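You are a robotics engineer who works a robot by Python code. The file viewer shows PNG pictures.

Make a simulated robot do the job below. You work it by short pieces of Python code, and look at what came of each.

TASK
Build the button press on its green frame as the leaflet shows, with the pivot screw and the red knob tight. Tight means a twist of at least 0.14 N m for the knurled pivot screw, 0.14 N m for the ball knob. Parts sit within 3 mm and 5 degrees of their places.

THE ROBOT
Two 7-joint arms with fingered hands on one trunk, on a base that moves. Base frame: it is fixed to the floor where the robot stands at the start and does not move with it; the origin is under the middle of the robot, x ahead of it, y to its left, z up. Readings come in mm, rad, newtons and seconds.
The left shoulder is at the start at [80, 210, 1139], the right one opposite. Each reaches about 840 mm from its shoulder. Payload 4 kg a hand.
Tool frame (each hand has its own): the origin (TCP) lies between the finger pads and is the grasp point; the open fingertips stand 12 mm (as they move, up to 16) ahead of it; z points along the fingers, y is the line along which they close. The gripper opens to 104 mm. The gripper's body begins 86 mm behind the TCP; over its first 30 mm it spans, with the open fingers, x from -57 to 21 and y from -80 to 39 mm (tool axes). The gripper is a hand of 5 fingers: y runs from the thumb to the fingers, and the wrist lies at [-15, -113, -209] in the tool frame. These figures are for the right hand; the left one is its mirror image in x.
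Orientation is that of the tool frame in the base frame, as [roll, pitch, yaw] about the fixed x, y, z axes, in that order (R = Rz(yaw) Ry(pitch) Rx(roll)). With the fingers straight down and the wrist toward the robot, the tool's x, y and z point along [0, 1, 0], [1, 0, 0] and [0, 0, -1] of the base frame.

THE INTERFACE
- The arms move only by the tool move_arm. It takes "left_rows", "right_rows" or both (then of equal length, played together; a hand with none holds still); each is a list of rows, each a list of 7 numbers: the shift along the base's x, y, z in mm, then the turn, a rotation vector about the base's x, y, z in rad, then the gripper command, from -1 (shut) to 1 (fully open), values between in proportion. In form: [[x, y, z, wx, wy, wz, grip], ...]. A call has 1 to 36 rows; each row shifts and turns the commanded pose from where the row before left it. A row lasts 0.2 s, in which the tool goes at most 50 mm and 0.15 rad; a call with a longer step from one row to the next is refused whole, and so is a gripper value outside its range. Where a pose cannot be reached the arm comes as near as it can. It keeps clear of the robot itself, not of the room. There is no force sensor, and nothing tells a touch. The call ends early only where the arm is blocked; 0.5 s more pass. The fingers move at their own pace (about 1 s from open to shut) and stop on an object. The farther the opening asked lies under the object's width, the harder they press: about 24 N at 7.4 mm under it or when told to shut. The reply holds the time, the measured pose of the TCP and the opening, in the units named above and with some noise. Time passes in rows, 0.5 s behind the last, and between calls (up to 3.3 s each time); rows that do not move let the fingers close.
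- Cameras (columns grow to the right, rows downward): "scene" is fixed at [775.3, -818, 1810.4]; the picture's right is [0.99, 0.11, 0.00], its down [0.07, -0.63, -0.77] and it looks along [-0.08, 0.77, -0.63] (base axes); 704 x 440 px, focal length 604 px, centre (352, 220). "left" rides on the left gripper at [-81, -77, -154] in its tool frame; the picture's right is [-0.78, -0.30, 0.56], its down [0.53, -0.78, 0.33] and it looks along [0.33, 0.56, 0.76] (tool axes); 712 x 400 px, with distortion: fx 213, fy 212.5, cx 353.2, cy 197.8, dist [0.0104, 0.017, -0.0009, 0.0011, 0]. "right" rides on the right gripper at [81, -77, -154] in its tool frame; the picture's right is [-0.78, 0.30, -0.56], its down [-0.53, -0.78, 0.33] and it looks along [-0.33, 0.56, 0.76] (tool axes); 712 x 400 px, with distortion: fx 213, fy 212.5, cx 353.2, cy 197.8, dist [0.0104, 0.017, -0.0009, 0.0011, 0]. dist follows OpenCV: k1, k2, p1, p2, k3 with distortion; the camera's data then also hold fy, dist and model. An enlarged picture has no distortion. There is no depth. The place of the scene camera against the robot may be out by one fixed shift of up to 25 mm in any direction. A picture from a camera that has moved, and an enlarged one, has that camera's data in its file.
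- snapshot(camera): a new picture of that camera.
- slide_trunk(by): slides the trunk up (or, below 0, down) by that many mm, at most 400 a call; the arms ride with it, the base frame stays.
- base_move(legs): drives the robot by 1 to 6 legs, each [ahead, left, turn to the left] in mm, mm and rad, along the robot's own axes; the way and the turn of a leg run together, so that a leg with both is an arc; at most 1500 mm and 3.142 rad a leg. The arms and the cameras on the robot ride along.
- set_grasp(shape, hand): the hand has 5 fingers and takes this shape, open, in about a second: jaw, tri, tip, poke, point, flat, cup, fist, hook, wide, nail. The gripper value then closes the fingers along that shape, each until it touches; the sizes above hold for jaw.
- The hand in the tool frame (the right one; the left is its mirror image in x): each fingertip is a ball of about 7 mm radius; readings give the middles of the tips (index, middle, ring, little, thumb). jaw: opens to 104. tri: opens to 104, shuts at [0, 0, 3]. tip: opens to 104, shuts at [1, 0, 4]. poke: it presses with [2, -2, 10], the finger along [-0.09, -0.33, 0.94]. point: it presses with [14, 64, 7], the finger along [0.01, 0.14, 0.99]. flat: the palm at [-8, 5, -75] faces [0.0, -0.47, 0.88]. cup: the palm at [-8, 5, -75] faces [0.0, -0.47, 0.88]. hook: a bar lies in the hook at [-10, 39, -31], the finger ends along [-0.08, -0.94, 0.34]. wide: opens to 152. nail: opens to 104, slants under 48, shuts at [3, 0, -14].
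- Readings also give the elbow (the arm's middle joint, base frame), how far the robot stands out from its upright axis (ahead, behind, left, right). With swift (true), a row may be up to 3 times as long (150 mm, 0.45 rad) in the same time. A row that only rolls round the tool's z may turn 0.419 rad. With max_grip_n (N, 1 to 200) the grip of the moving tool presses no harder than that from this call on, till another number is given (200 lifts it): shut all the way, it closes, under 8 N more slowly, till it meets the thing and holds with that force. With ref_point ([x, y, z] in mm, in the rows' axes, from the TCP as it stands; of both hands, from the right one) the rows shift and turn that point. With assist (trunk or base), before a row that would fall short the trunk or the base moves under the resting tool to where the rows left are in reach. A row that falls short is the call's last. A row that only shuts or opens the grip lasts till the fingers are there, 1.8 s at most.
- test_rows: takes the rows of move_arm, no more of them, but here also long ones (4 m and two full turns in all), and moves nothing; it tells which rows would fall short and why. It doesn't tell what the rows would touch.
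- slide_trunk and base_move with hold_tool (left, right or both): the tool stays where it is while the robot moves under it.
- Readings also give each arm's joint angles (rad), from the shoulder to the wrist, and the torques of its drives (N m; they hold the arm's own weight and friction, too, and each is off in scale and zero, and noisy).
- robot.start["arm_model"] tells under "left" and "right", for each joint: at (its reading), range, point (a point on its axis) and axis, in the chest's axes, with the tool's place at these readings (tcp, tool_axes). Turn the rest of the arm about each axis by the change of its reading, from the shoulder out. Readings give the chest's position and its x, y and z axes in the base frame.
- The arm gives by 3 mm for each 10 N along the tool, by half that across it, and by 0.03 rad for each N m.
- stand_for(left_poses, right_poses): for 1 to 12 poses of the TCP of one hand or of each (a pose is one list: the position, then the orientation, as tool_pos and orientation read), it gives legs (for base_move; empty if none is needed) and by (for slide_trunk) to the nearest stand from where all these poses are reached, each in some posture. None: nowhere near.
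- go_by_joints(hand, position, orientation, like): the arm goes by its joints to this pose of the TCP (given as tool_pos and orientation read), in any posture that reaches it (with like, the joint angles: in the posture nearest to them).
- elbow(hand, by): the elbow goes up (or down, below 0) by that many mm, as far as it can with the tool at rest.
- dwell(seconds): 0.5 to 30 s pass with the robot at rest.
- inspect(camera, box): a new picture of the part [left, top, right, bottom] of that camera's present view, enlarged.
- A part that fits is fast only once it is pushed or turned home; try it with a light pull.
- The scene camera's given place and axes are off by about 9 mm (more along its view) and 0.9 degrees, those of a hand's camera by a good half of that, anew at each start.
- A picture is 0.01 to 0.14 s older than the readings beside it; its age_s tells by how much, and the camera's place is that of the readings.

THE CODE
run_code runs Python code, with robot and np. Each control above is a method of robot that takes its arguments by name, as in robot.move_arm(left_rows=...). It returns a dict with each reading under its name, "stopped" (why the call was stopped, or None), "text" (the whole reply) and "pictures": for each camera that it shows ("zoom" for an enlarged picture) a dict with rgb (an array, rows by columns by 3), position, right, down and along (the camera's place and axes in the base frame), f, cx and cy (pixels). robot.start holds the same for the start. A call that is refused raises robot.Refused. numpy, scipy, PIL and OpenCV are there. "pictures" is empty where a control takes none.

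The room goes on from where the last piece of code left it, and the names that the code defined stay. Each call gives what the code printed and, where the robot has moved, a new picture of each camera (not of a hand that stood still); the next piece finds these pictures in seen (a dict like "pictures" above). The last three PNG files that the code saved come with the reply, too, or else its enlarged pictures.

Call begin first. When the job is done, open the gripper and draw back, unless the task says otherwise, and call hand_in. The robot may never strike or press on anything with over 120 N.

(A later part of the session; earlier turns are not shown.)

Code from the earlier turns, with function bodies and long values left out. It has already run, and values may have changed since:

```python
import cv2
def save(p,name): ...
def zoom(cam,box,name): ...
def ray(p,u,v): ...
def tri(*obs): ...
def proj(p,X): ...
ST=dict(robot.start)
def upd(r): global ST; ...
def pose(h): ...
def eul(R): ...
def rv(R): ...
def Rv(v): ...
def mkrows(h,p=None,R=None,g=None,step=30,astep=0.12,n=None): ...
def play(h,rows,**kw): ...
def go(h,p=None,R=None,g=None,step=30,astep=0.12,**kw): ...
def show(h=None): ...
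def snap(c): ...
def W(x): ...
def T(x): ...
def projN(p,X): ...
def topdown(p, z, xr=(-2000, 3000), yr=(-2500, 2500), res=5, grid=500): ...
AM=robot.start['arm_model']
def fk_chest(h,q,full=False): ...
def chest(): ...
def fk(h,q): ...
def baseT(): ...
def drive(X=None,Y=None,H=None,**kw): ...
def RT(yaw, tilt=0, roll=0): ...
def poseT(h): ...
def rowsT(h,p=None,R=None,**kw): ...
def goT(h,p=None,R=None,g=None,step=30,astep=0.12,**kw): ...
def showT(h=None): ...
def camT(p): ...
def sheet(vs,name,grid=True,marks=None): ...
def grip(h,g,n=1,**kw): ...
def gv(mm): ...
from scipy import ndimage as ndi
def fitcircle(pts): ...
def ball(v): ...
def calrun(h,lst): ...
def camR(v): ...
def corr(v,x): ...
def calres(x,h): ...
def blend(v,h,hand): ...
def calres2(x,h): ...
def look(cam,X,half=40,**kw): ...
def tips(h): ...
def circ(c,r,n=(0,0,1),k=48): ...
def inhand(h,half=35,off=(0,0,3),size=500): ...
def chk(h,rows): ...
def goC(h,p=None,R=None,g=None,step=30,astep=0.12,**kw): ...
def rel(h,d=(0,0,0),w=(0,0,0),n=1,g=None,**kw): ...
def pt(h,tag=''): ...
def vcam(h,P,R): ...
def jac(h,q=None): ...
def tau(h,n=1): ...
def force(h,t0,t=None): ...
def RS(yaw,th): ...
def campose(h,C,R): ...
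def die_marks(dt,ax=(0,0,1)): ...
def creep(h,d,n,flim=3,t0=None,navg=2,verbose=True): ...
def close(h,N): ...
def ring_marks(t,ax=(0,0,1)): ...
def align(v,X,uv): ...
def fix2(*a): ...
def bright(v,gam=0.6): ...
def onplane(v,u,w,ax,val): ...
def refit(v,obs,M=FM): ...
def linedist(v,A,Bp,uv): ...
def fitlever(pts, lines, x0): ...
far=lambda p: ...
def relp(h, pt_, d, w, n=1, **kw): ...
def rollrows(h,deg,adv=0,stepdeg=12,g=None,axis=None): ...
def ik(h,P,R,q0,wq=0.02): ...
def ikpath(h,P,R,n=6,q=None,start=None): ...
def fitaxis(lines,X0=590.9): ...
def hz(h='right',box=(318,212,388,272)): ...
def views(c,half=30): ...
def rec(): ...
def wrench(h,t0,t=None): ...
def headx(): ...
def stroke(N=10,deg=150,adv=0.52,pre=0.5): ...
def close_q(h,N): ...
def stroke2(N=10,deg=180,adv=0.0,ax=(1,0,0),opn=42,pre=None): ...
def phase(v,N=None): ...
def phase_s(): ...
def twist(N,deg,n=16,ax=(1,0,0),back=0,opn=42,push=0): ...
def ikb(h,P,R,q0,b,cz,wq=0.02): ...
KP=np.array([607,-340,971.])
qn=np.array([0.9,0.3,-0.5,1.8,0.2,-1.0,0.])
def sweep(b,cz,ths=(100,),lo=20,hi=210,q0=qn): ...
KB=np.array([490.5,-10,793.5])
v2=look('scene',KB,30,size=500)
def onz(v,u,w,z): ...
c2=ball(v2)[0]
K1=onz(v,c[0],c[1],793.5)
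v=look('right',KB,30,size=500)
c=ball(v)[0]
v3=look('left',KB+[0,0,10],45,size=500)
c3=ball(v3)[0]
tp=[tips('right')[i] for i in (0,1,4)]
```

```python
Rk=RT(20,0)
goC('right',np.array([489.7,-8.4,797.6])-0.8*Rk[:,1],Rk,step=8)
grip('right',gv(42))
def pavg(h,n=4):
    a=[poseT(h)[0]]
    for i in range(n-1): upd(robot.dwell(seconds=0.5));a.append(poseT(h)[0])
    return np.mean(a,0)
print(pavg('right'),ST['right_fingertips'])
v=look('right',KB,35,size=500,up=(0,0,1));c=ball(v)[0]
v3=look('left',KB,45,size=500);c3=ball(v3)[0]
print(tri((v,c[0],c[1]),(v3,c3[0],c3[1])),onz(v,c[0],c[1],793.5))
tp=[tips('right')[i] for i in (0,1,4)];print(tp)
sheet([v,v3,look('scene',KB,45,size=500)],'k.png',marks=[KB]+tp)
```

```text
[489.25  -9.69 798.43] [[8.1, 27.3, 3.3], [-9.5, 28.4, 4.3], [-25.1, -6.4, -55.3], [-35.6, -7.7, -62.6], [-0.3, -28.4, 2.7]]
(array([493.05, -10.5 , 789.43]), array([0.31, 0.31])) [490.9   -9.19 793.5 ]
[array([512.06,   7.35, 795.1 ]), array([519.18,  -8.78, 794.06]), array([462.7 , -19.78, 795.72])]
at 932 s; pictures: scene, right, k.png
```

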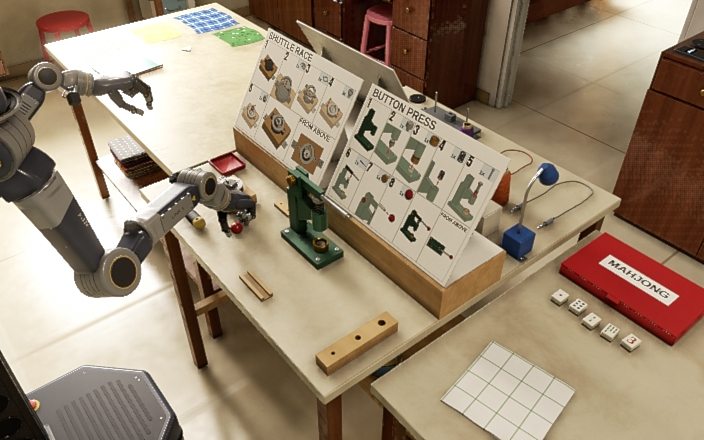

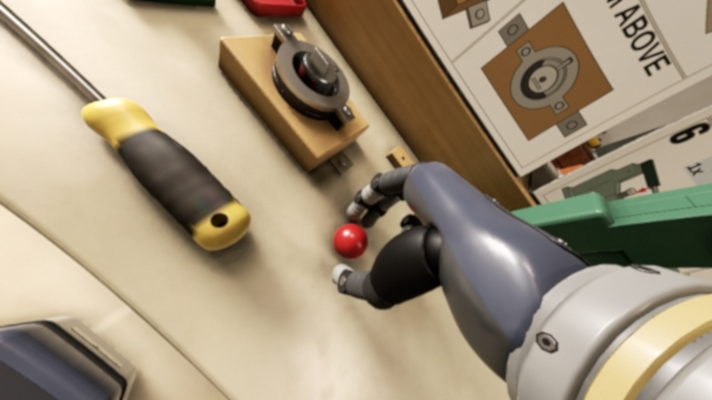

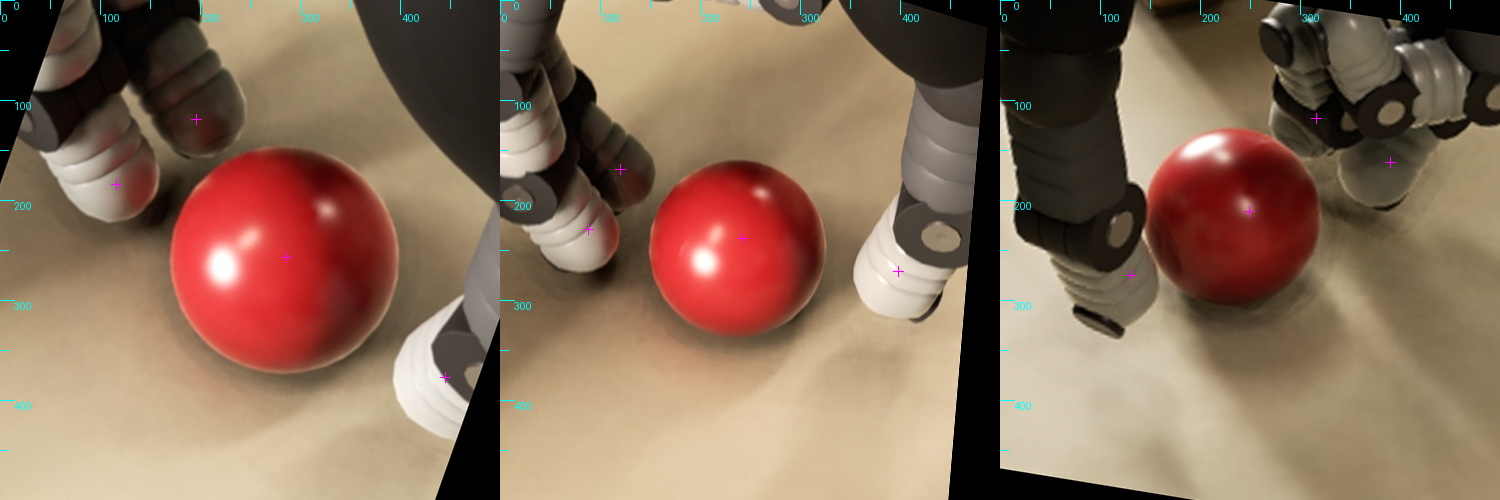

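```python
rel('right',(0,0,-1.5))
print(pavg('right',2))
close('right',10)
print(pavg('right',2))
v=look('right',KB,35,size=500,up=(0,0,1));v3=look('left',KB,45,size=500)
rel('right',(0,0,24),n=4)
rel('right',(0,0,60),n=3)
print(ST['right_finger_gap'])
vi=inhand('right')
sheet([v,v3,vi],'k.png')
```

```text
[489.25  -9.05 798.  ]
gap 25.4 [[9.2, 18.1, 4.6], [-9.8, 17.8, 3.1], [-25.7, -4.9, -65.2], [-37.0, -4.1, -69.9], [0.1, -21.3, 2.8]]
[489.25  -8.98 798.  ]
25.4
at 940 s; pictures: scene, right, k.png
```

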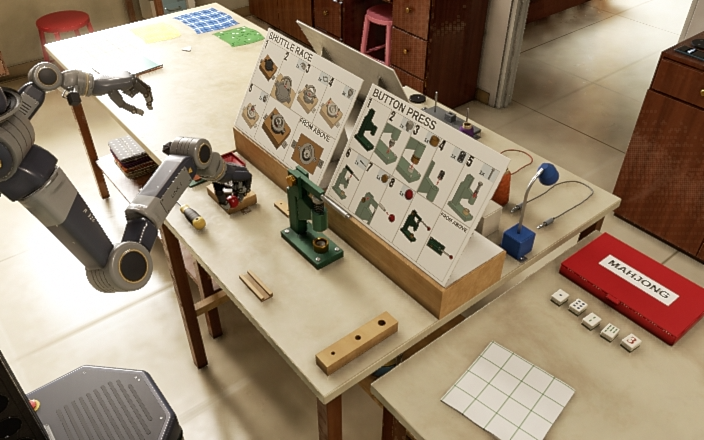

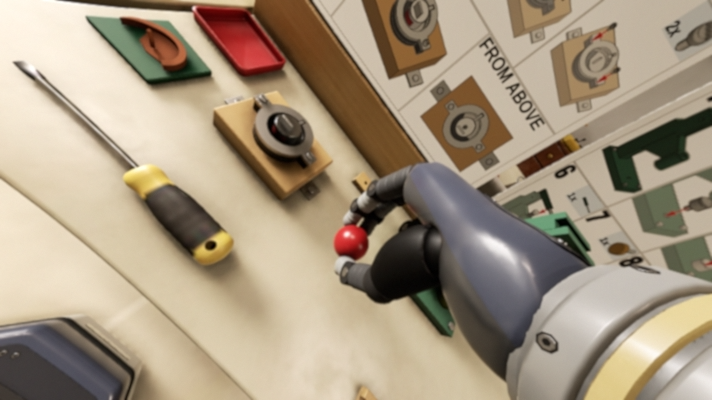

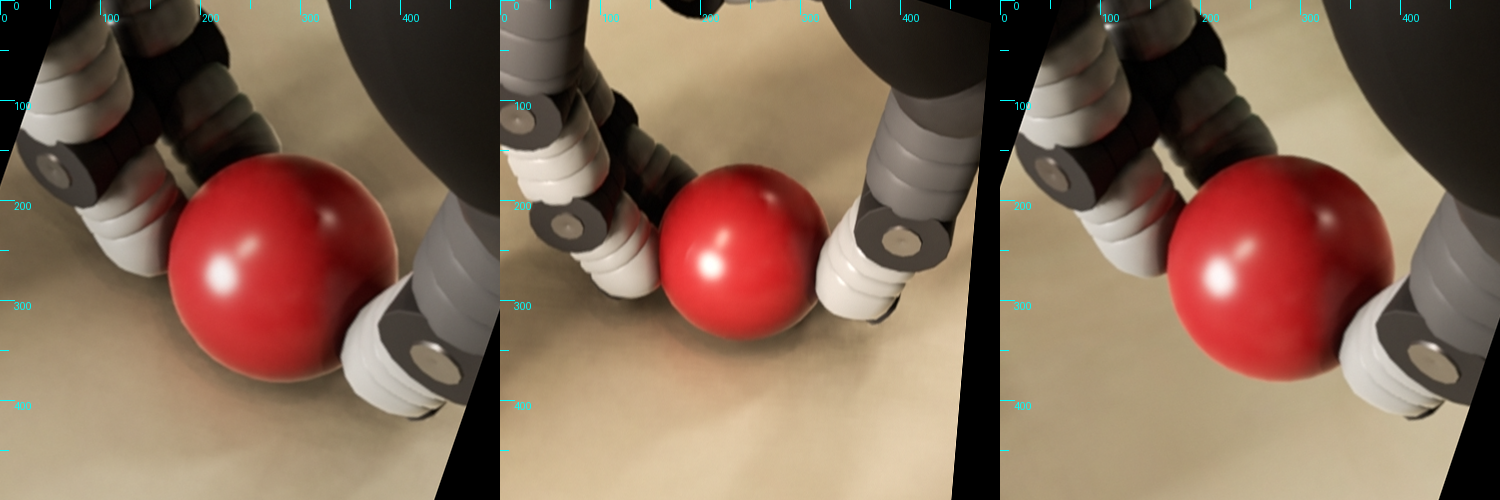

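```python
goC('right',[400,-120,1060],RT(20,30),step=25)
goC('left',[370,280,1070],RT(-10,30))
drive(25,-350)
showT()
```

```text
baseT [  26.3  -358.08    0.09]
left T [ 436.07 -153.51 1069.4 ] x [0.17 0.99 0.  ] y [ 0.85 -0.14  0.51] z [ 0.5  -0.08 -0.86] gap 11.9 
  q [0.457, -0.239, -0.143, 2.456, 0.476, -1.147, -0.443] elb [  24.04 -181.3   993.7 ] tau [0.02, 1.22, -1.56, 6.29, 0.39, 1.15, 0.06]
right T [ 466.9  -555.01 1057.3 ] x [-0.35  0.94 -0.  ] y [0.81 0.3  0.5 ] z [ 0.47  0.17 -0.87] gap 24.9 
  q [1.424, -0.115, -0.977, 2.285, 0.691, -1.332, -0.686] elb [  79.55 -522.2   985.  ] tau [-0.26, 0.79, -0.47, 5.05, 0.94, 1.02, 0.06]
baseT [  26.3  -358.08    0.09] chest z 1283.1 t 946.1
at 946 s; pictures: scene, right, left
```

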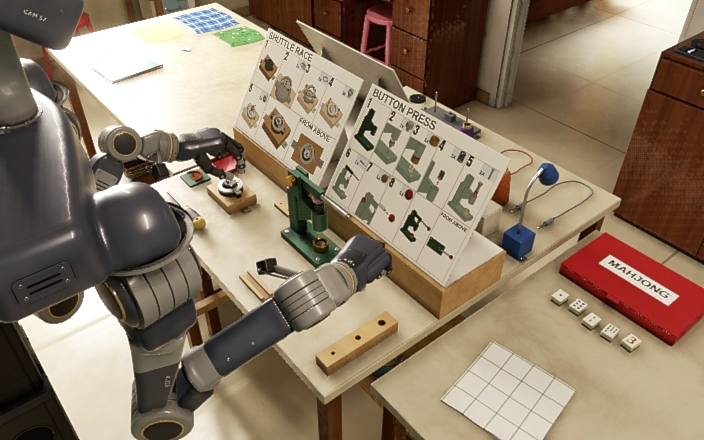

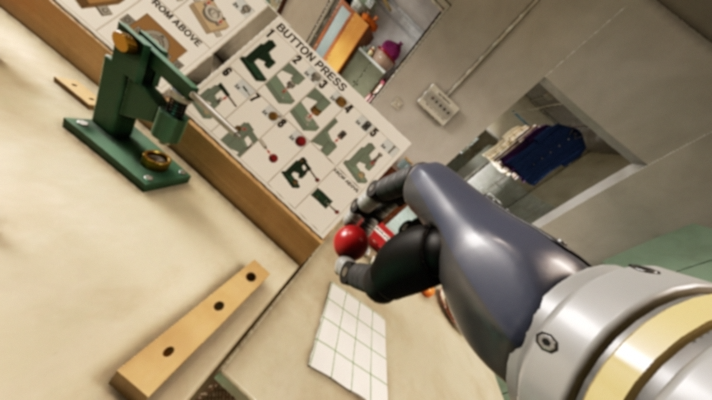

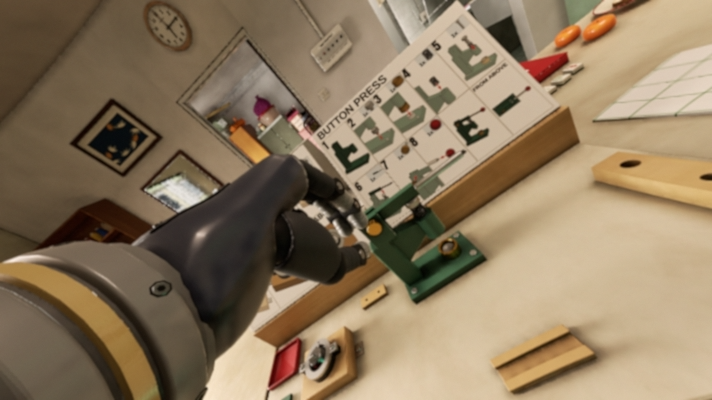

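```python
upd(robot.slide_trunk(by=-110,hold_tool='both'))
showT()
Pq=[520,-450,1040];Rq=RT(90,90,100)
print(ikpath('right',Pq,Rq,n=10))
print(chk('right',rowsT('right',Pq,Rq,step=30,astep=0.12)))
```

```text
left T [ 435.58 -152.45 1070.4 ] x [0.17 0.99 0.  ] y [ 0.85 -0.14  0.51] z [ 0.5  -0.08 -0.86] gap 11.9 
  q [0.461, -0.047, -0.161, 2.515, 0.436, -1.358, -0.298] elb [  70.92 -159.03  945.6 ] tau [0.22, 2.05, -1.31, 4.3, 0.42, 1.28, -0.05]
right T [ 465.06 -554.16 1059.3 ] x [-0.35  0.94 -0.01] y [0.81 0.3  0.5 ] z [ 0.47  0.17 -0.87] gap 24.9 
  q [1.384, 0.157, -1.037, 2.34, 0.721, -1.337, -0.374] elb [  94.47 -604.01  944.8 ] tau [-0.48, 2.86, 0.74, 4.22, 0.47, 1.36, 0.13]
baseT [  26.3  -358.22    0.09] chest z 1245.3 t 947.5
(array([ 1.04,  0.24, -0.87,  1.67,  1.51, -1.12,  0.48]), np.float64(0.00015172837454177778))
True
at 947 s; pictures: scene
```

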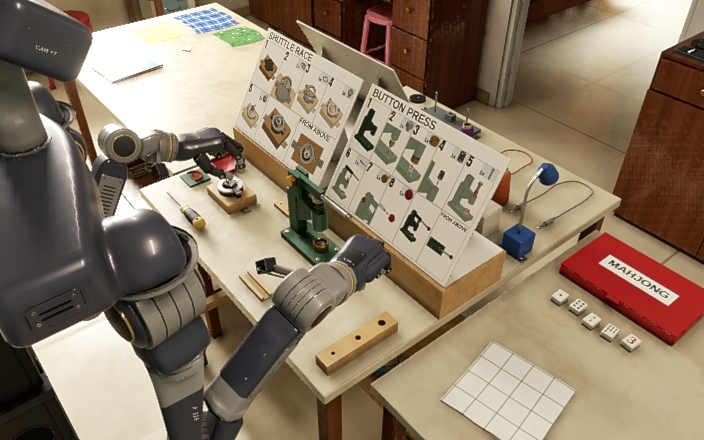

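```python
goC('right',Pq,Rq,step=25,astep=0.12)
showT()
for P,R in [([480,-100,1020],RT(-20,50)),([490,-120,1030],RT(-30,50)),([470,-150,980],RT(-20,60)),([500,-60,1040],RT(-30,50)),([500,-60,1040],RT(-10,50))]:
    c=vcam('left',P,R)
    print(P,c['position'],[proj(c,x).round() for x in ([607,-332,971],[607,-380,971],[520,-440,1040],[607,-300,971])],ikb('left',P,R,np.array(ST['left_joint angles']),baseT(),1170))
```

```text
left T [ 435.93 -152.52 1070.1 ] x [0.17 0.99 0.  ] y [ 0.85 -0.14  0.51] z [ 0.5  -0.08 -0.86] gap 11.9 
  q [0.461, -0.049, -0.161, 2.515, 0.436, -1.356, -0.3] elb [  73.11 -158.39  945.9 ] tau [-0.13, 2.13, -0.9, 4.8, 0.41, 1.19, -0.04]
right T [ 519.3  -450.43 1038.7 ] x [ 0.18 -0.    0.98] y [ 0.98  0.   -0.18] z [-0.  1.  0.] gap 24.9 
  q [1.014, 0.229, -0.827, 1.676, 1.497, -1.136, 0.482] elb [ 121.69 -618.36  950.8 ] tau [-0.58, 5.6, 0.64, 6.24, 1.15, 0.43, 0.07]
baseT [  26.3  -358.22    0.09] chest z 1245.3 t 950.7
[480, -100, 1020] [ 294.91 -119.92 1060.35] [array([494., 153.]), array([520., 134.]), array([597.,  28.]), array([477., 166.])] (array([ 0.68,  0.02,  0.06,  2.2 ,  1.21, -1.22, -0.84]), np.float64(0.0005229217176239406))
[490, -120, 1030] [ 304.27 -107.48 1070.35] [array([465., 177.]), array([485., 160.]), array([541.,  75.]), array([451., 188.])] (array([ 0.65,  0.16,  0.05,  2.1 ,  1.3 , -1.35, -0.84]), np.float64(0.0004815803299541468))
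[470, -150, 980] [ 280.72 -168.39  990.72] [array([461., 170.]), array([488., 153.]), array([540.,  53.]), array([444., 181.])] (array([ 0.74, -0.32, -0.13,  2.14,  1.5 , -0.97, -1.35]), np.float64(0.0009756976170573533))
[500, -60, 1040] [ 314.27  -47.48 1080.35] [array([498., 160.]), array([517., 144.]), array([582.,  54.]), array([485., 171.])] (array([ 0.71,  0.33,  0.14,  1.94,  1.36, -1.48, -0.87]), np.float64(0.0004854660725149))
[500, -60, 1040] [ 321.18 -111.76 1080.35] [array([581., 131.]), array([622., 105.]), array([809., -75.]), array([555., 147.])] (array([ 0.67,  0.11,  0.05,  2.2 ,  1.03, -1.13, -0.69]), np.float64(0.0004472347790320036))
at 951 s; pictures: scene, right
```

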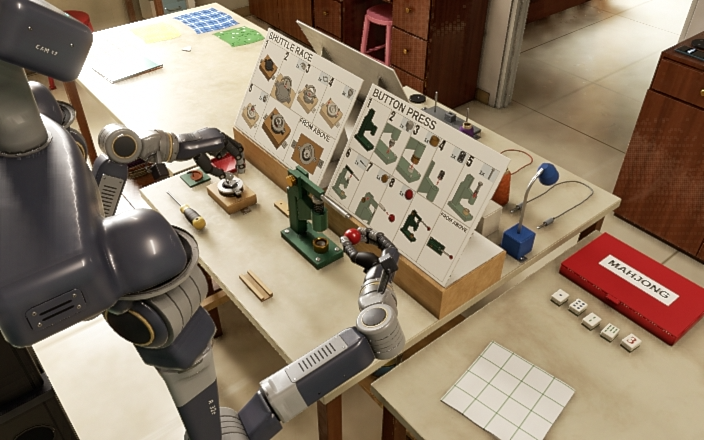

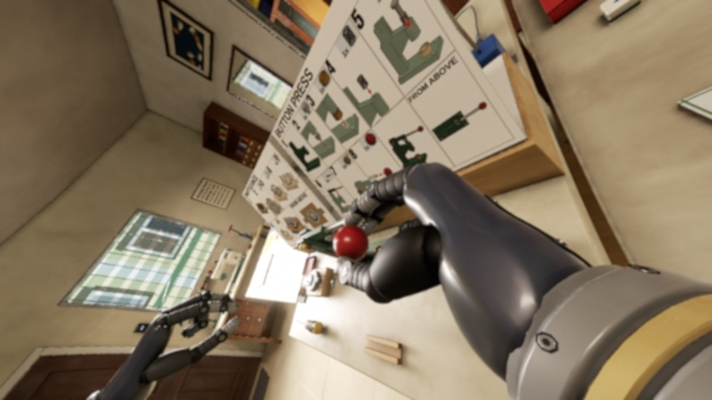

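```python
goC('left',[500,-60,1060],RT(-30,50),step=20)
goC('right',[470,-400,1050],RT(100,95,100),step=20)
def holeview(cam='left',half=24):
    P,R=poseT('right');C=P+R@np.array([0,0,4.])
    v=look(cam,C,half,size=600);return v,P,R
v,P,R=holeview();print(ball(v),v['position'])
sheet([bright(v,.7)],'h.png',marks=[P+R@np.array([0,0,4.]),P+R@np.array([0,0,19.])])
HV=[(v,P,R)]
```

```text
(array([257.46, 298.99, 194.11]), np.float64(0.5365239294710328)) [ 313.61  -47.66 1099.77]
at 954 s; pictures: scene, right, left, h.png
```

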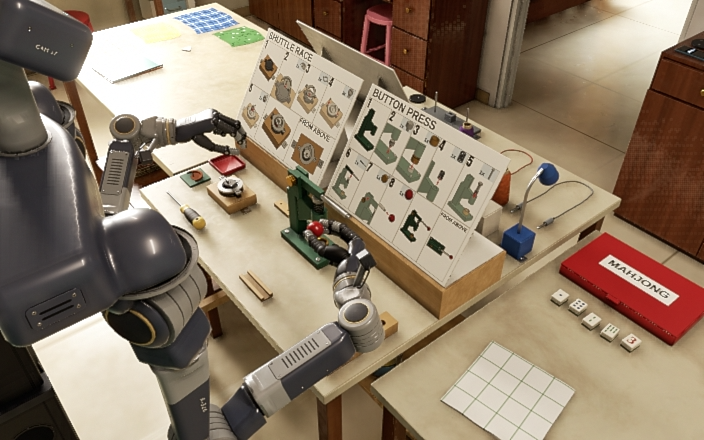

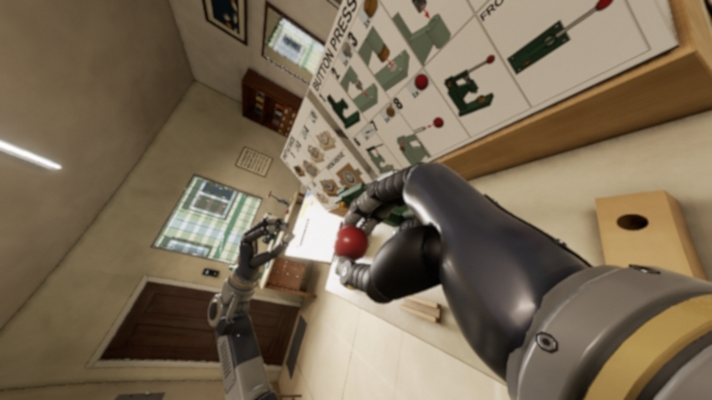

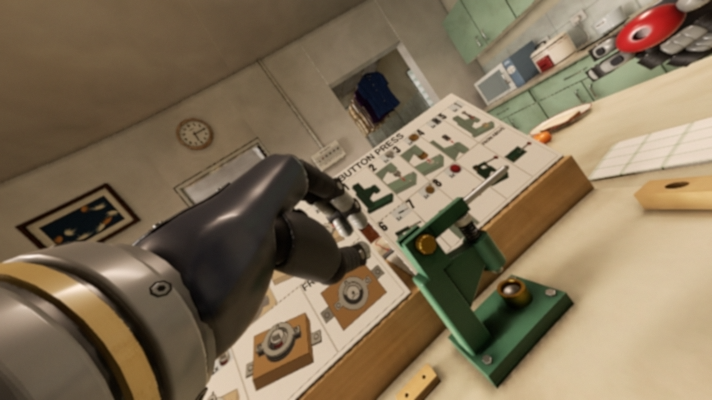

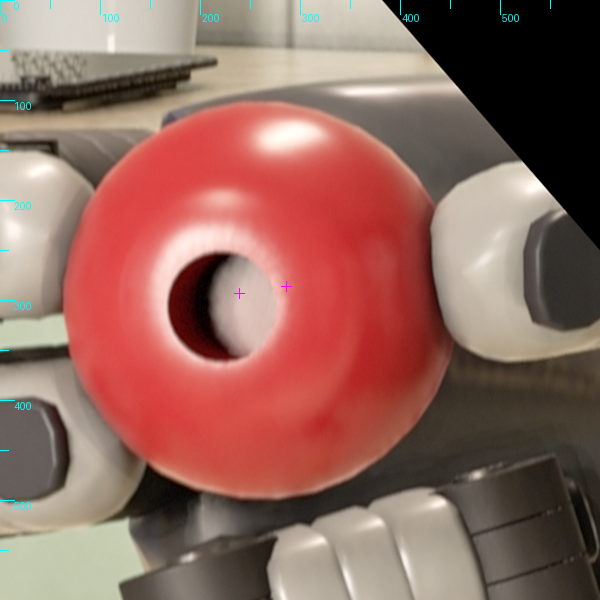

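```python
for th in (180,30):
    goC('right',[470,-400,1050],RT(108,95,th),step=20)
    v,P,R=holeview();print(th,ball(v),ST['right_joint angles'],ST['right_finger_gap']);HV.append((v,P,R))
ims=[]
sheet([bright(HV[1][0],.7),bright(HV[2][0],.7)],'h.png')
```

```text
180 (array([253.75, 288.9 , 195.75]), np.float64(0.6859946476360392)) [0.693, 0.829, -0.942, 1.419, 1.721, -1.738, 1.857] 24.9
30 (array([277.68, 295.53, 192.98]), np.float64(0.5726978998384491)) [0.513, 0.403, -0.661, 1.061, 2.461, -1.569, -1.133] 24.8
at 961 s; pictures: scene, right, h.png
```

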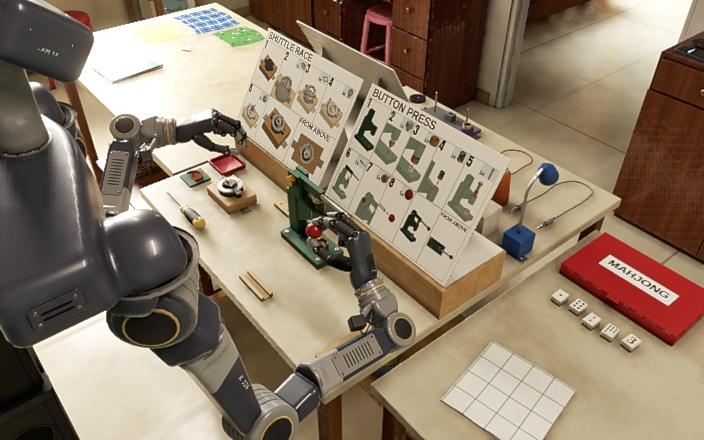

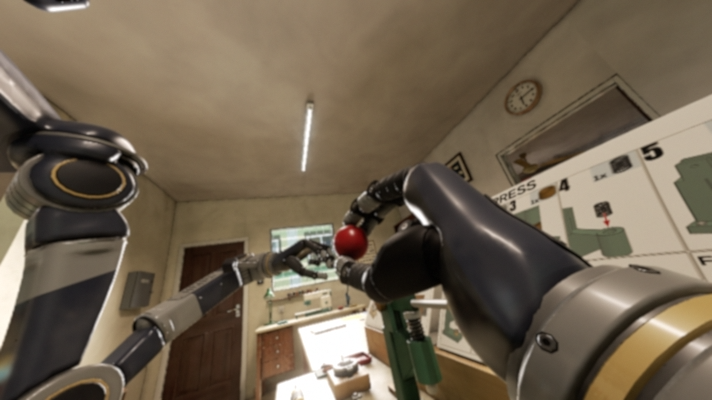

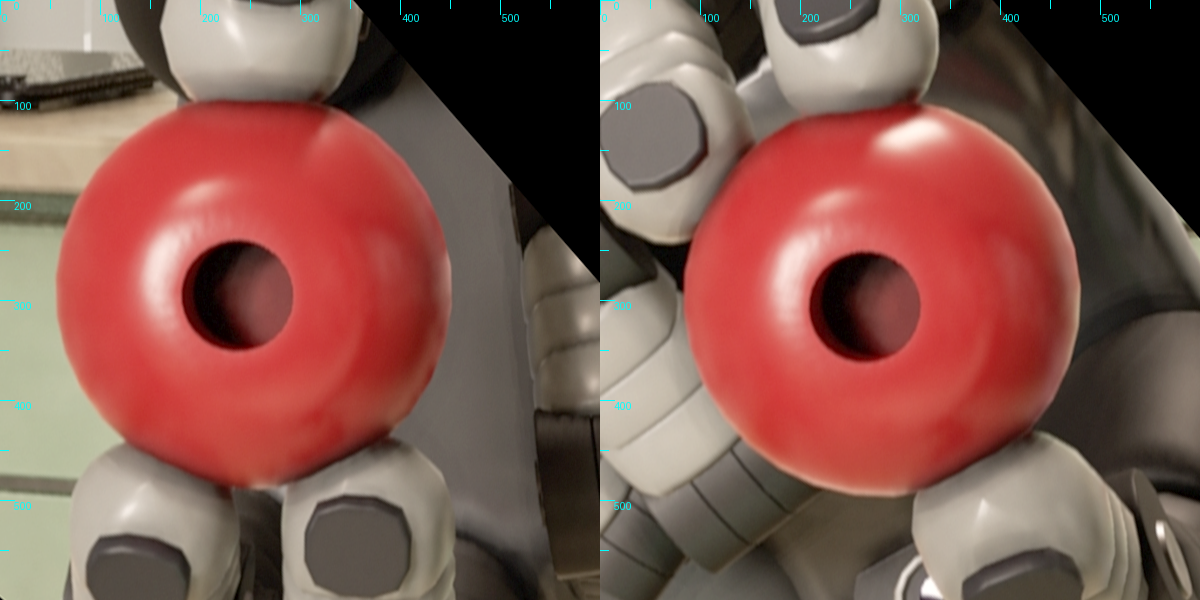

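```python
def ballfit(v,c0=None,R0=None):
    im=cv2.GaussianBlur(v['rgb'].astype(np.float32),(0,0),1.0)
    red=(im[...,0]-im[...,1])/(im[...,0]+im[...,1]+20)
    if c0 is None:
        b=ball(v)[0];c0=b[:2];R0=b[2]
    pts=[]
    for a in np.radians(np.arange(0,360,2)):
        rr=np.arange(R0*0.88,R0*1.12,0.25);x=c0[0]+rr*np.cos(a);y=c0[1]+rr*np.sin(a)
        s=ndi.map_coordinates(red,[y,x],order=1,mode='nearest');g=-np.gradient(ndi.gaussian_filter1d(s,3));i=np.argmax(g)
        pts.append([x[i],y[i]])
    pts=np.array(pts);best=None;rng=np.random.default_rng(0)
    for k in range(600):
        p=pts[rng.choice(len(pts),3,replace=False)]
        try: sol=np.linalg.solve(np.c_[2*p,np.ones(3)],(p**2).sum(1))
        except: continue
        c=sol[:2];r=np.sqrt(sol[2]+c@c);d=np.linalg.norm(pts-c,axis=1)-r
        sc=(np.abs(d)<R0*0.006).sum()-3*(d>R0*0.012).sum()
        if best is None or sc>best[0]: best=(sc,c,r,np.abs(d)<R0*0.01)
    p=pts[best[3]];sol=np.linalg.lstsq(np.c_[2*p,np.ones(len(p))],(p**2).sum(1),rcond=None)[0]
    c=sol[:2];return np.r_[c,np.sqrt(sol[2]+c@c)],len(p)
hp=[(223,306.5),(238.5,295),(265.5,306)]
A=[];b=[]
for (v,P,R),h in zip(HV,hp):
    c,n=ballfit(v);print(c,n)
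    C=P+R@np.array([0,-1,4.]);u0=proj(v,C)
    J=np.array([proj(v,C+R[:,i])-u0 for i in range(3)]).T
    A.append(J);b.append(np.array(h)-c[:2]);print('R mm',c[2]/np.linalg.norm(J,axis=1).mean(), 'ball px off',c[:2]-u0)
A=np.vstack(A);b=np.concatenate(b)
x=np.linalg.lstsq(A,b,rcond=None)[0];print(x,A@x-b)
x2=np.linalg.lstsq(A[:,:2],b-A[:,2]*14.3,rcond=None)[0];print(x2,A[:,:2]@x2+A[:,2]*14.3-b)
```

```text
[258.77 301.23 201.22] 94
R mm 16.065758602231362 ball px off [-39.94  16.98]
[253.53 287.56 197.86] 117
R mm 15.804075845880089 ball px off [-32.83  13.76]
[281.16 297.35 201.44] 68
R mm 16.087389469471766 ball px off [-11.25  -0.6 ]
[-0.02  0.01 11.8 ] [ 0.03  0.43 -0.38 -1.99 -0.94 -1.72]
[-0.01 -0.23] [-4.62  1.   -3.82 -3.93 -2.77  2.35]
at 961 s; pictures: none, as the robot has not moved
```

```python
A=[];b=[]
for (v,P,R) in HV:
    c,n=ballfit(v);C=P+R@np.array([0,0,4.]);u0=proj(v,C)
    J=np.array([proj(v,C+R[:,i])-u0 for i in range(2)]).T
    A.append(np.c_[J,np.eye(2)]);b.append(c[:2]-u0)
A=np.vstack(A);b=np.concatenate(b);x=np.linalg.lstsq(A,b,rcond=None)[0];print('ball in tool',x,A@x-b)
goC('right',[540,-430,1020],RT(90,90,100),step=20)
upd(robot.slide_trunk(by=-70,hold_tool='both'))
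goC('left',[495,-150,1000],RT(-20,60),step=15)
goC('right',[607,-400,971],RT(90,90,100),step=15)
showT()
TIP=np.array([607,-332,971.])
c=np.array([607,-355,971.])
vs=[bright(look('left',c,65,size=650),.7),bright(look('scene',c,65,size=650),.7),bright(look('right',c,65,size=650),.7)]
sheet(vs,'k.png',marks=[TIP,poseT('right')[0]])
```

```text
ball in tool [  0.7   -0.38 -23.38  13.7 ] [  7.75 -10.83   0.65   7.64  -8.4    3.19]
left T [ 496.04 -148.28  999.9 ] x [0.35 0.94 0.  ] y [ 0.47 -0.18  0.87] z [ 0.81 -0.3  -0.5 ] gap 11.9 
  q [0.532, -0.202, -0.03, 2.121, 1.429, -0.862, -1.223] elb [  36.63 -186.11  885.3 ] tau [0.13, 1.53, -1.22, 6.55, 0.94, 0.35, -0.01]
right T [ 607.69 -399.8   971.1 ] x [ 0.17 -0.    0.98] y [ 0.98  0.   -0.17] z [-0.  1.  0.] gap 24.8 
  q [0.656, 0.508, -0.799, 1.384, 1.635, -0.838, 0.469] elb [ 202.73 -656.27  907.7 ] tau [0.46, 9.09, 2.25, 6.5, 0.9, 0.5, 0.08]
baseT [  26.3  -358.22    0.09] chest z 1175.8 t 969.8
at 970 s; pictures: scene, right, left, k.png
```

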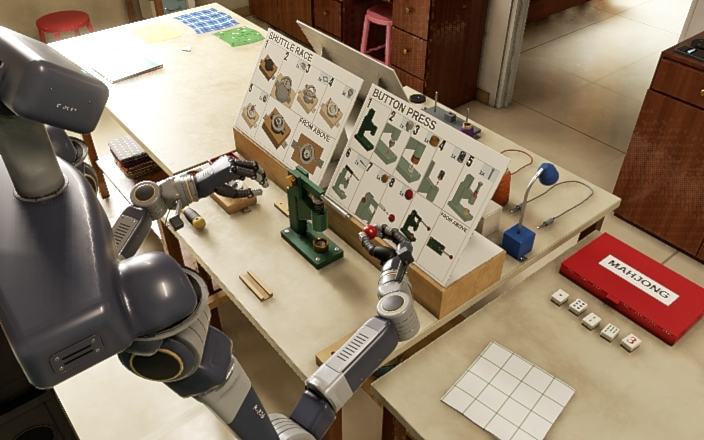

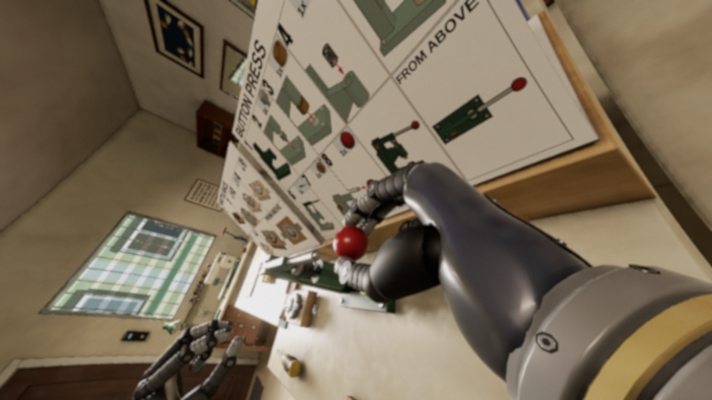

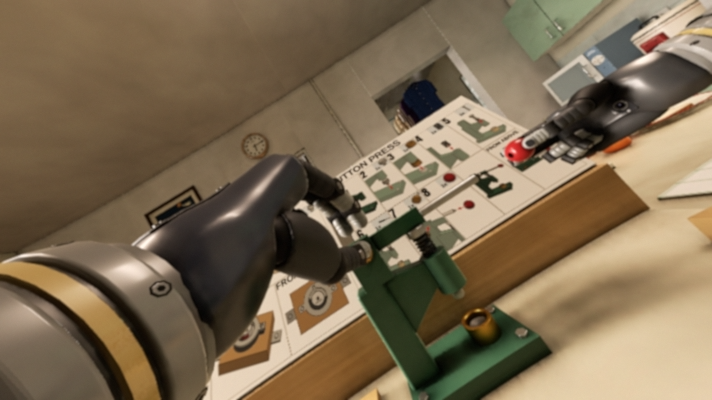

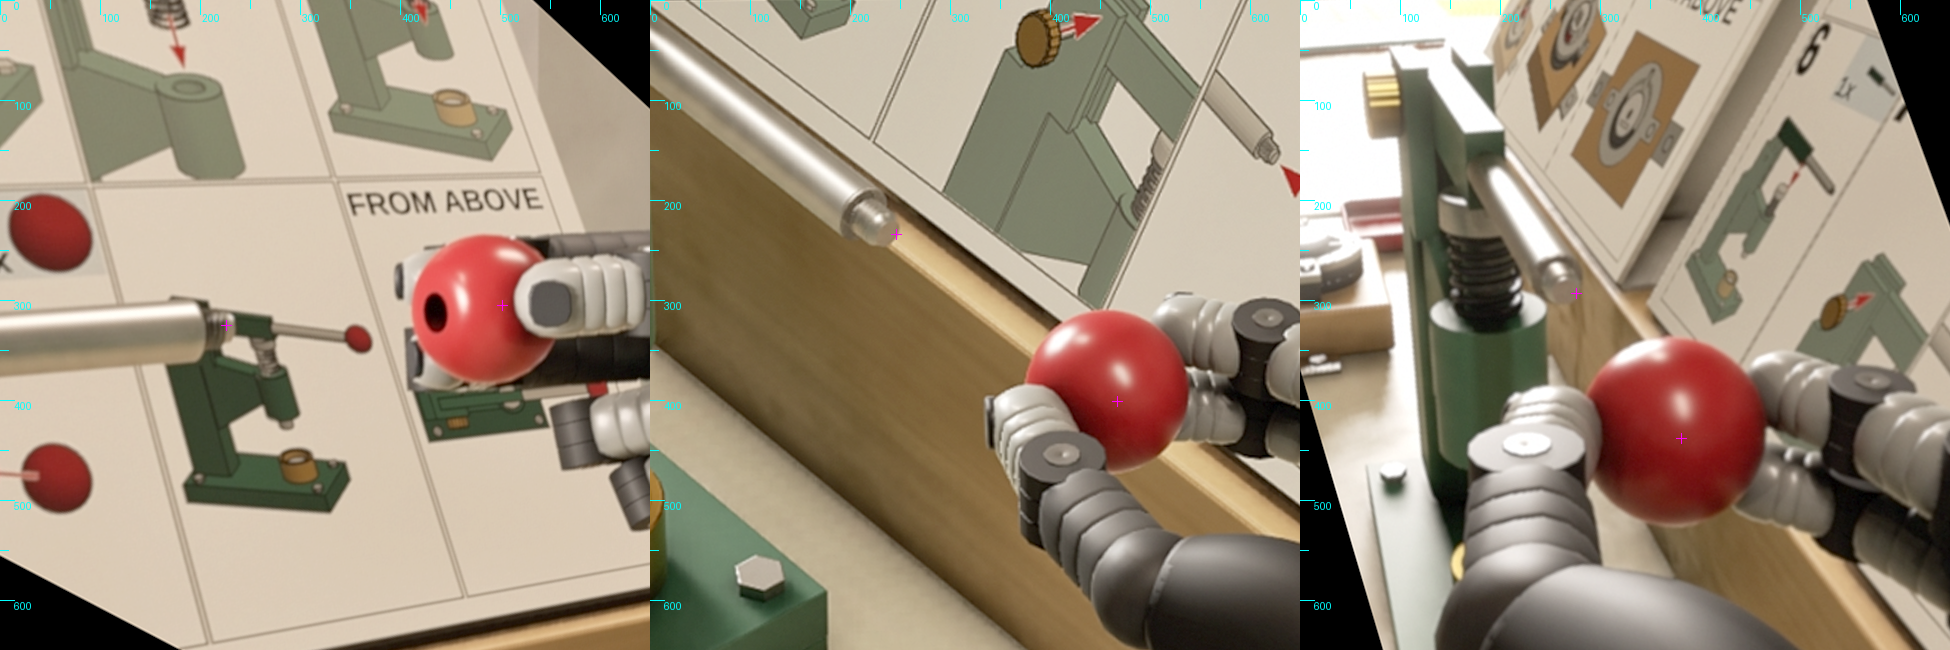

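```python
goC('right',[606,-364,971],RT(90,90,70),step=8)
def three(c=(606,-345,971.),half=36,size=650):
    return [look(k,np.array(c,float),half,size=size) for k in ('left','scene','right')]
print(pavg('right',3),ST['right_joint angles'])
vs=three()
for v in vs: print(ballfit(v))
sheet([bright(v,.7) for v in vs],'k.png')
```

```text
[ 604.51 -365.08  970.53] [0.396, 0.44, -0.571, 1.199, 2.082, -0.841, -0.464]
(array([454.13, 320.6 , 148.94]), 46)
(array([403.1 , 336.54, 146.73]), 57)
(array([363.71, 386.74, 159.12]), 42)
at 972 s; pictures: scene, right, k.png
```

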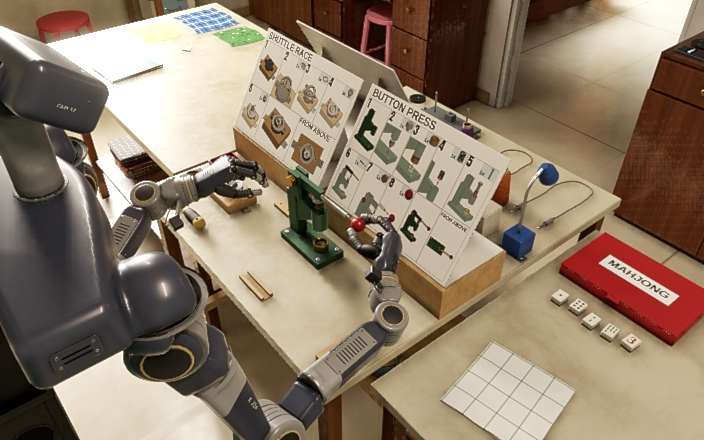

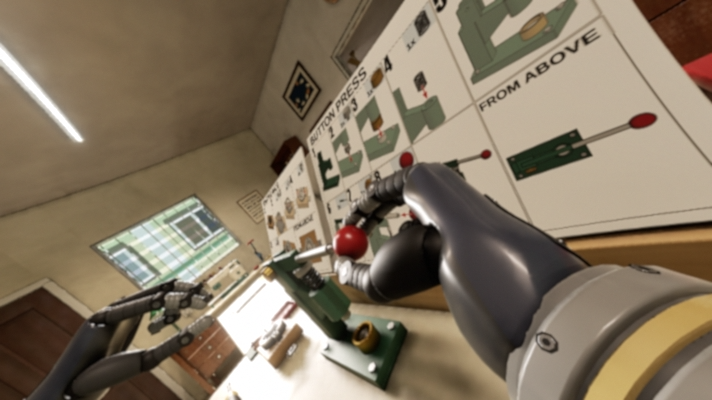

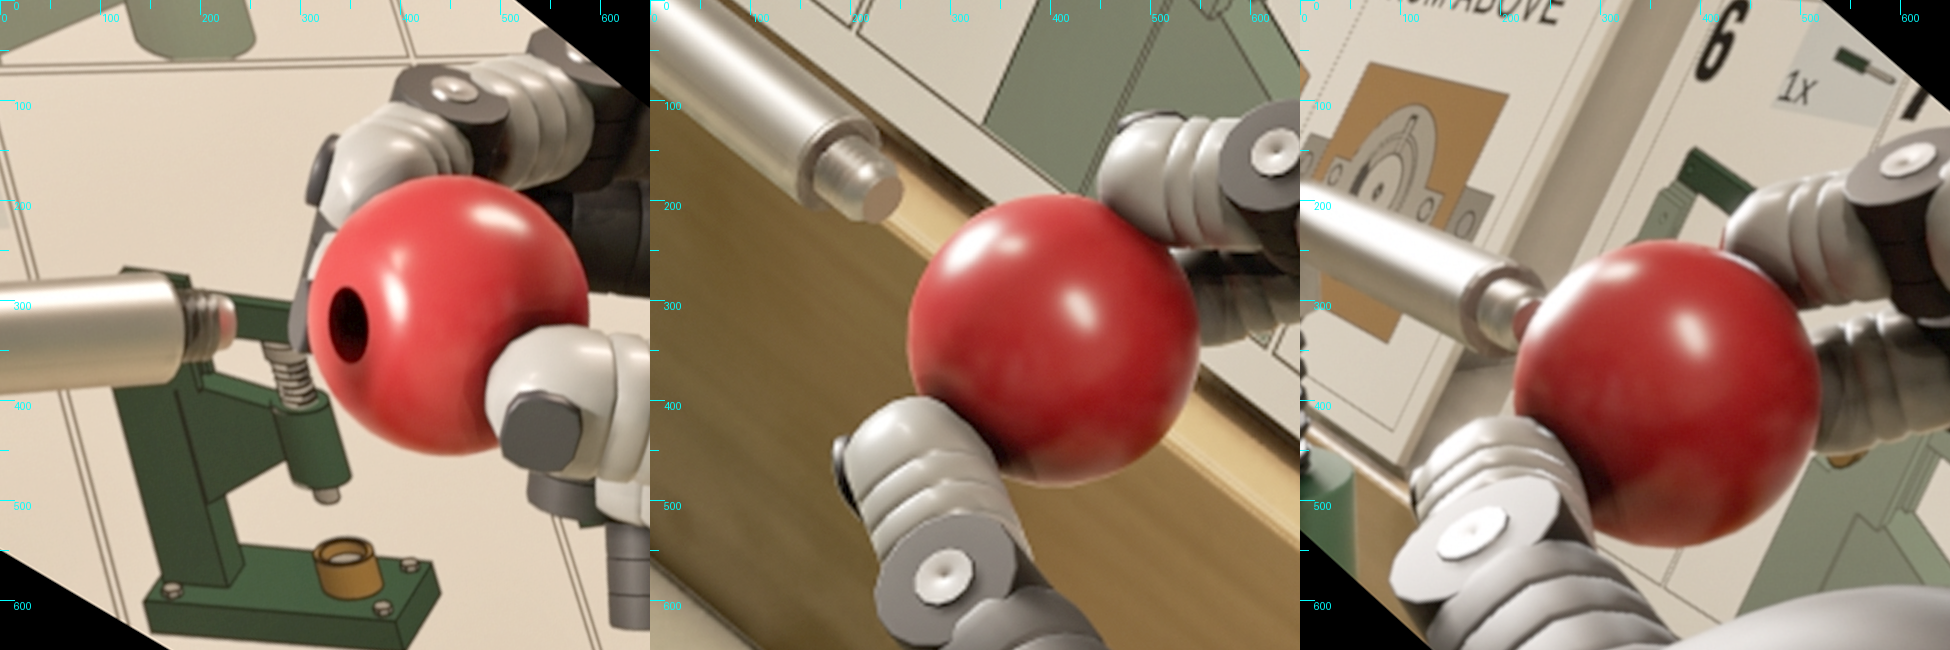

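```python
def reltri(vs,a,b,X0):
    A=[];r=[]
    for v,p,q in zip(vs,a,b):
        if p is None or q is None: continue
        # per camera: depth from X0, offset in px -> linear model that keeps perspective
        o,d=ray(v,*p);Xa=o+d*((np.array(X0)-o)@d);o,e=ray(v,*q);M=np.eye(3)-np.outer(e,e)
        A.append(M);r.append(M@(o-Xa))
    A=np.vstack(A);r=np.concatenate(r);x=np.linalg.lstsq(A,r,rcond=None)[0];return x,np.round((A@x-r).reshape(-1,3),2)
tp=[(224,322),(232,199),(232,320)];bc=[(449,316.5),(403.5,340),(367,393)]
Xt,e=tri(*[(v,*p) for v,p in zip(vs,tp)]);print(Xt,e)
Xb,e=tri(*[(v,*p) for v,p in zip(vs,bc)]);print(Xb,e,Xb-Xt)
print(reltri(vs,tp,bc,Xt))
print(reltri(vs[:2],tp,bc,Xt))
# lever axis direction from rod edges
v=look('left',[606,-280,971],70,size=900);v2=look('scene',[606,-280,971],70,size=900)
ln=np.array([Xt,Xt+[0,130,0]])
sheet([bright(v,.7),bright(v2,.7)],'k.png',marks=[ln,ln+[0,0,6.2],ln-[0,0,6.2]])
```

```text
[ 604.75 -330.95  971.53] [0.55 0.65 0.62]
[ 605.41 -360.53  970.02] [0.26 0.43 0.38] [  0.66 -29.57  -1.52]
(array([  0.64, -29.61,  -1.5 ]), array([[-0.08, -0.06, -0.27],
       [ 0.19, -0.08,  0.07],
       [-0.11,  0.14,  0.2 ]]))
(array([  0.47, -29.52,  -1.35]), array([[-0.08, -0.09, -0.14],
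       [ 0.08,  0.09,  0.14]]))
at 972 s; pictures: k.png
```

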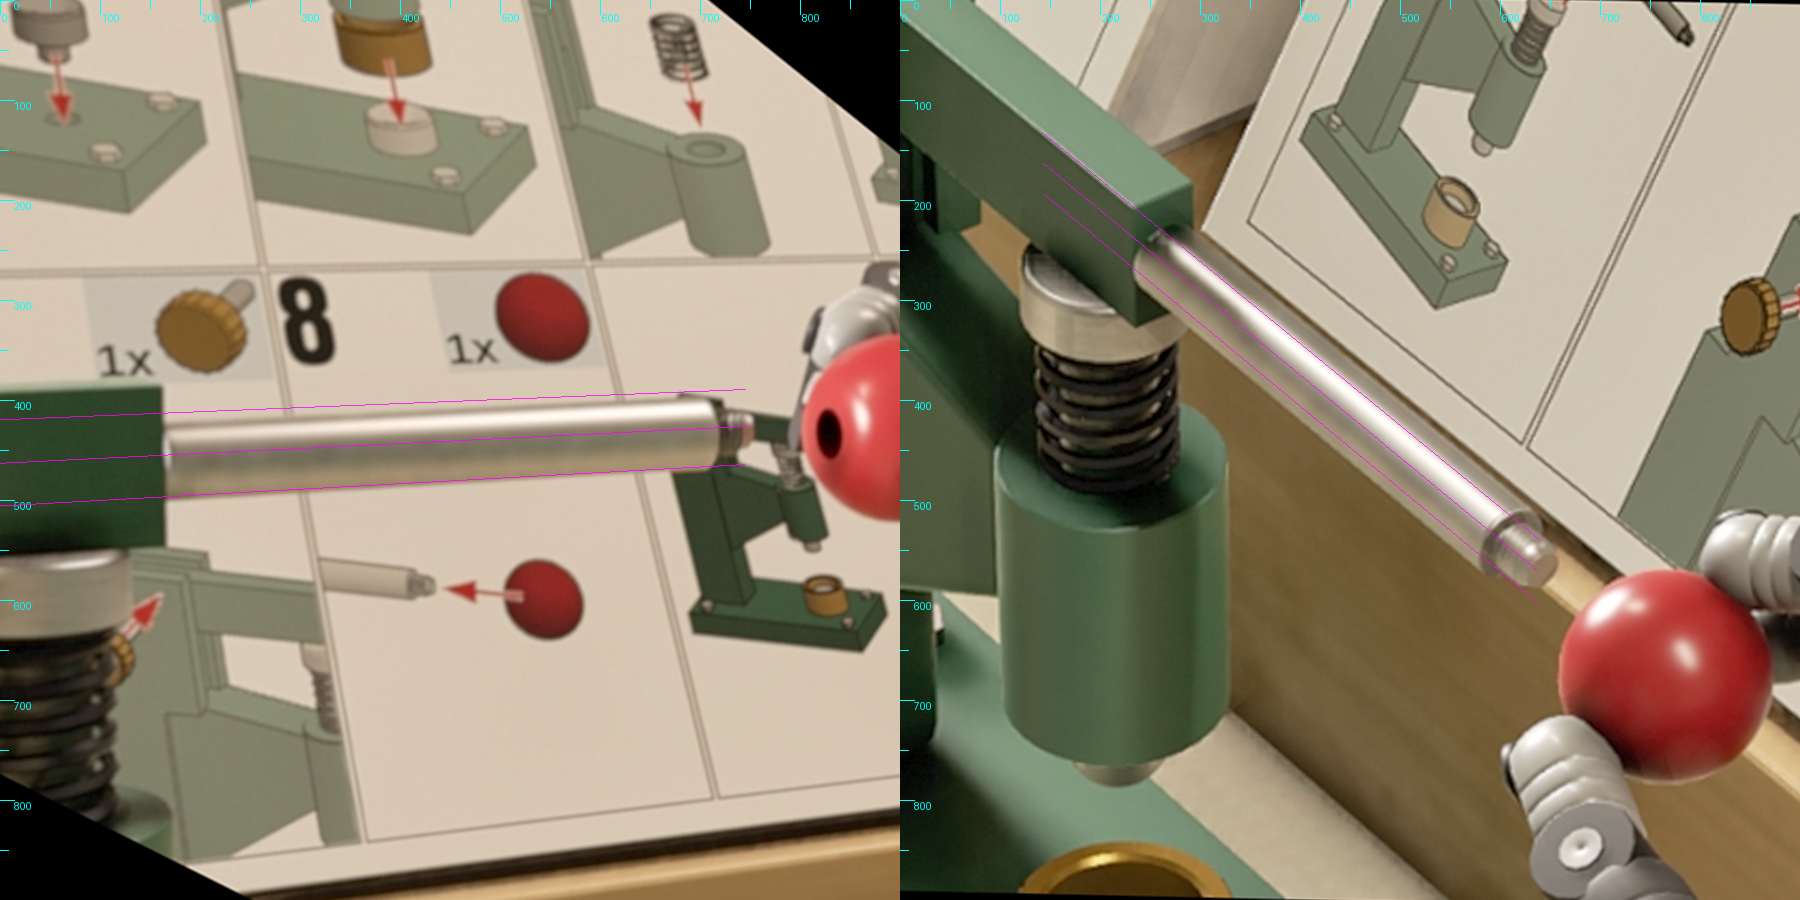

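```python
rel('right',(-0.6,12,1.7),n=4)
print(pavg('right',3))
vs=three((605,-338,971.),30)
def marksK(Xt,dy): return [np.array([Xt+[0,20,0],Xt+[0,-40,0]])]
sheet([bright(v,.7) for v in vs],'k.png')
```

```text
[ 605.61 -353.13  972.63]
at 974 s; pictures: scene, right, k.png
```

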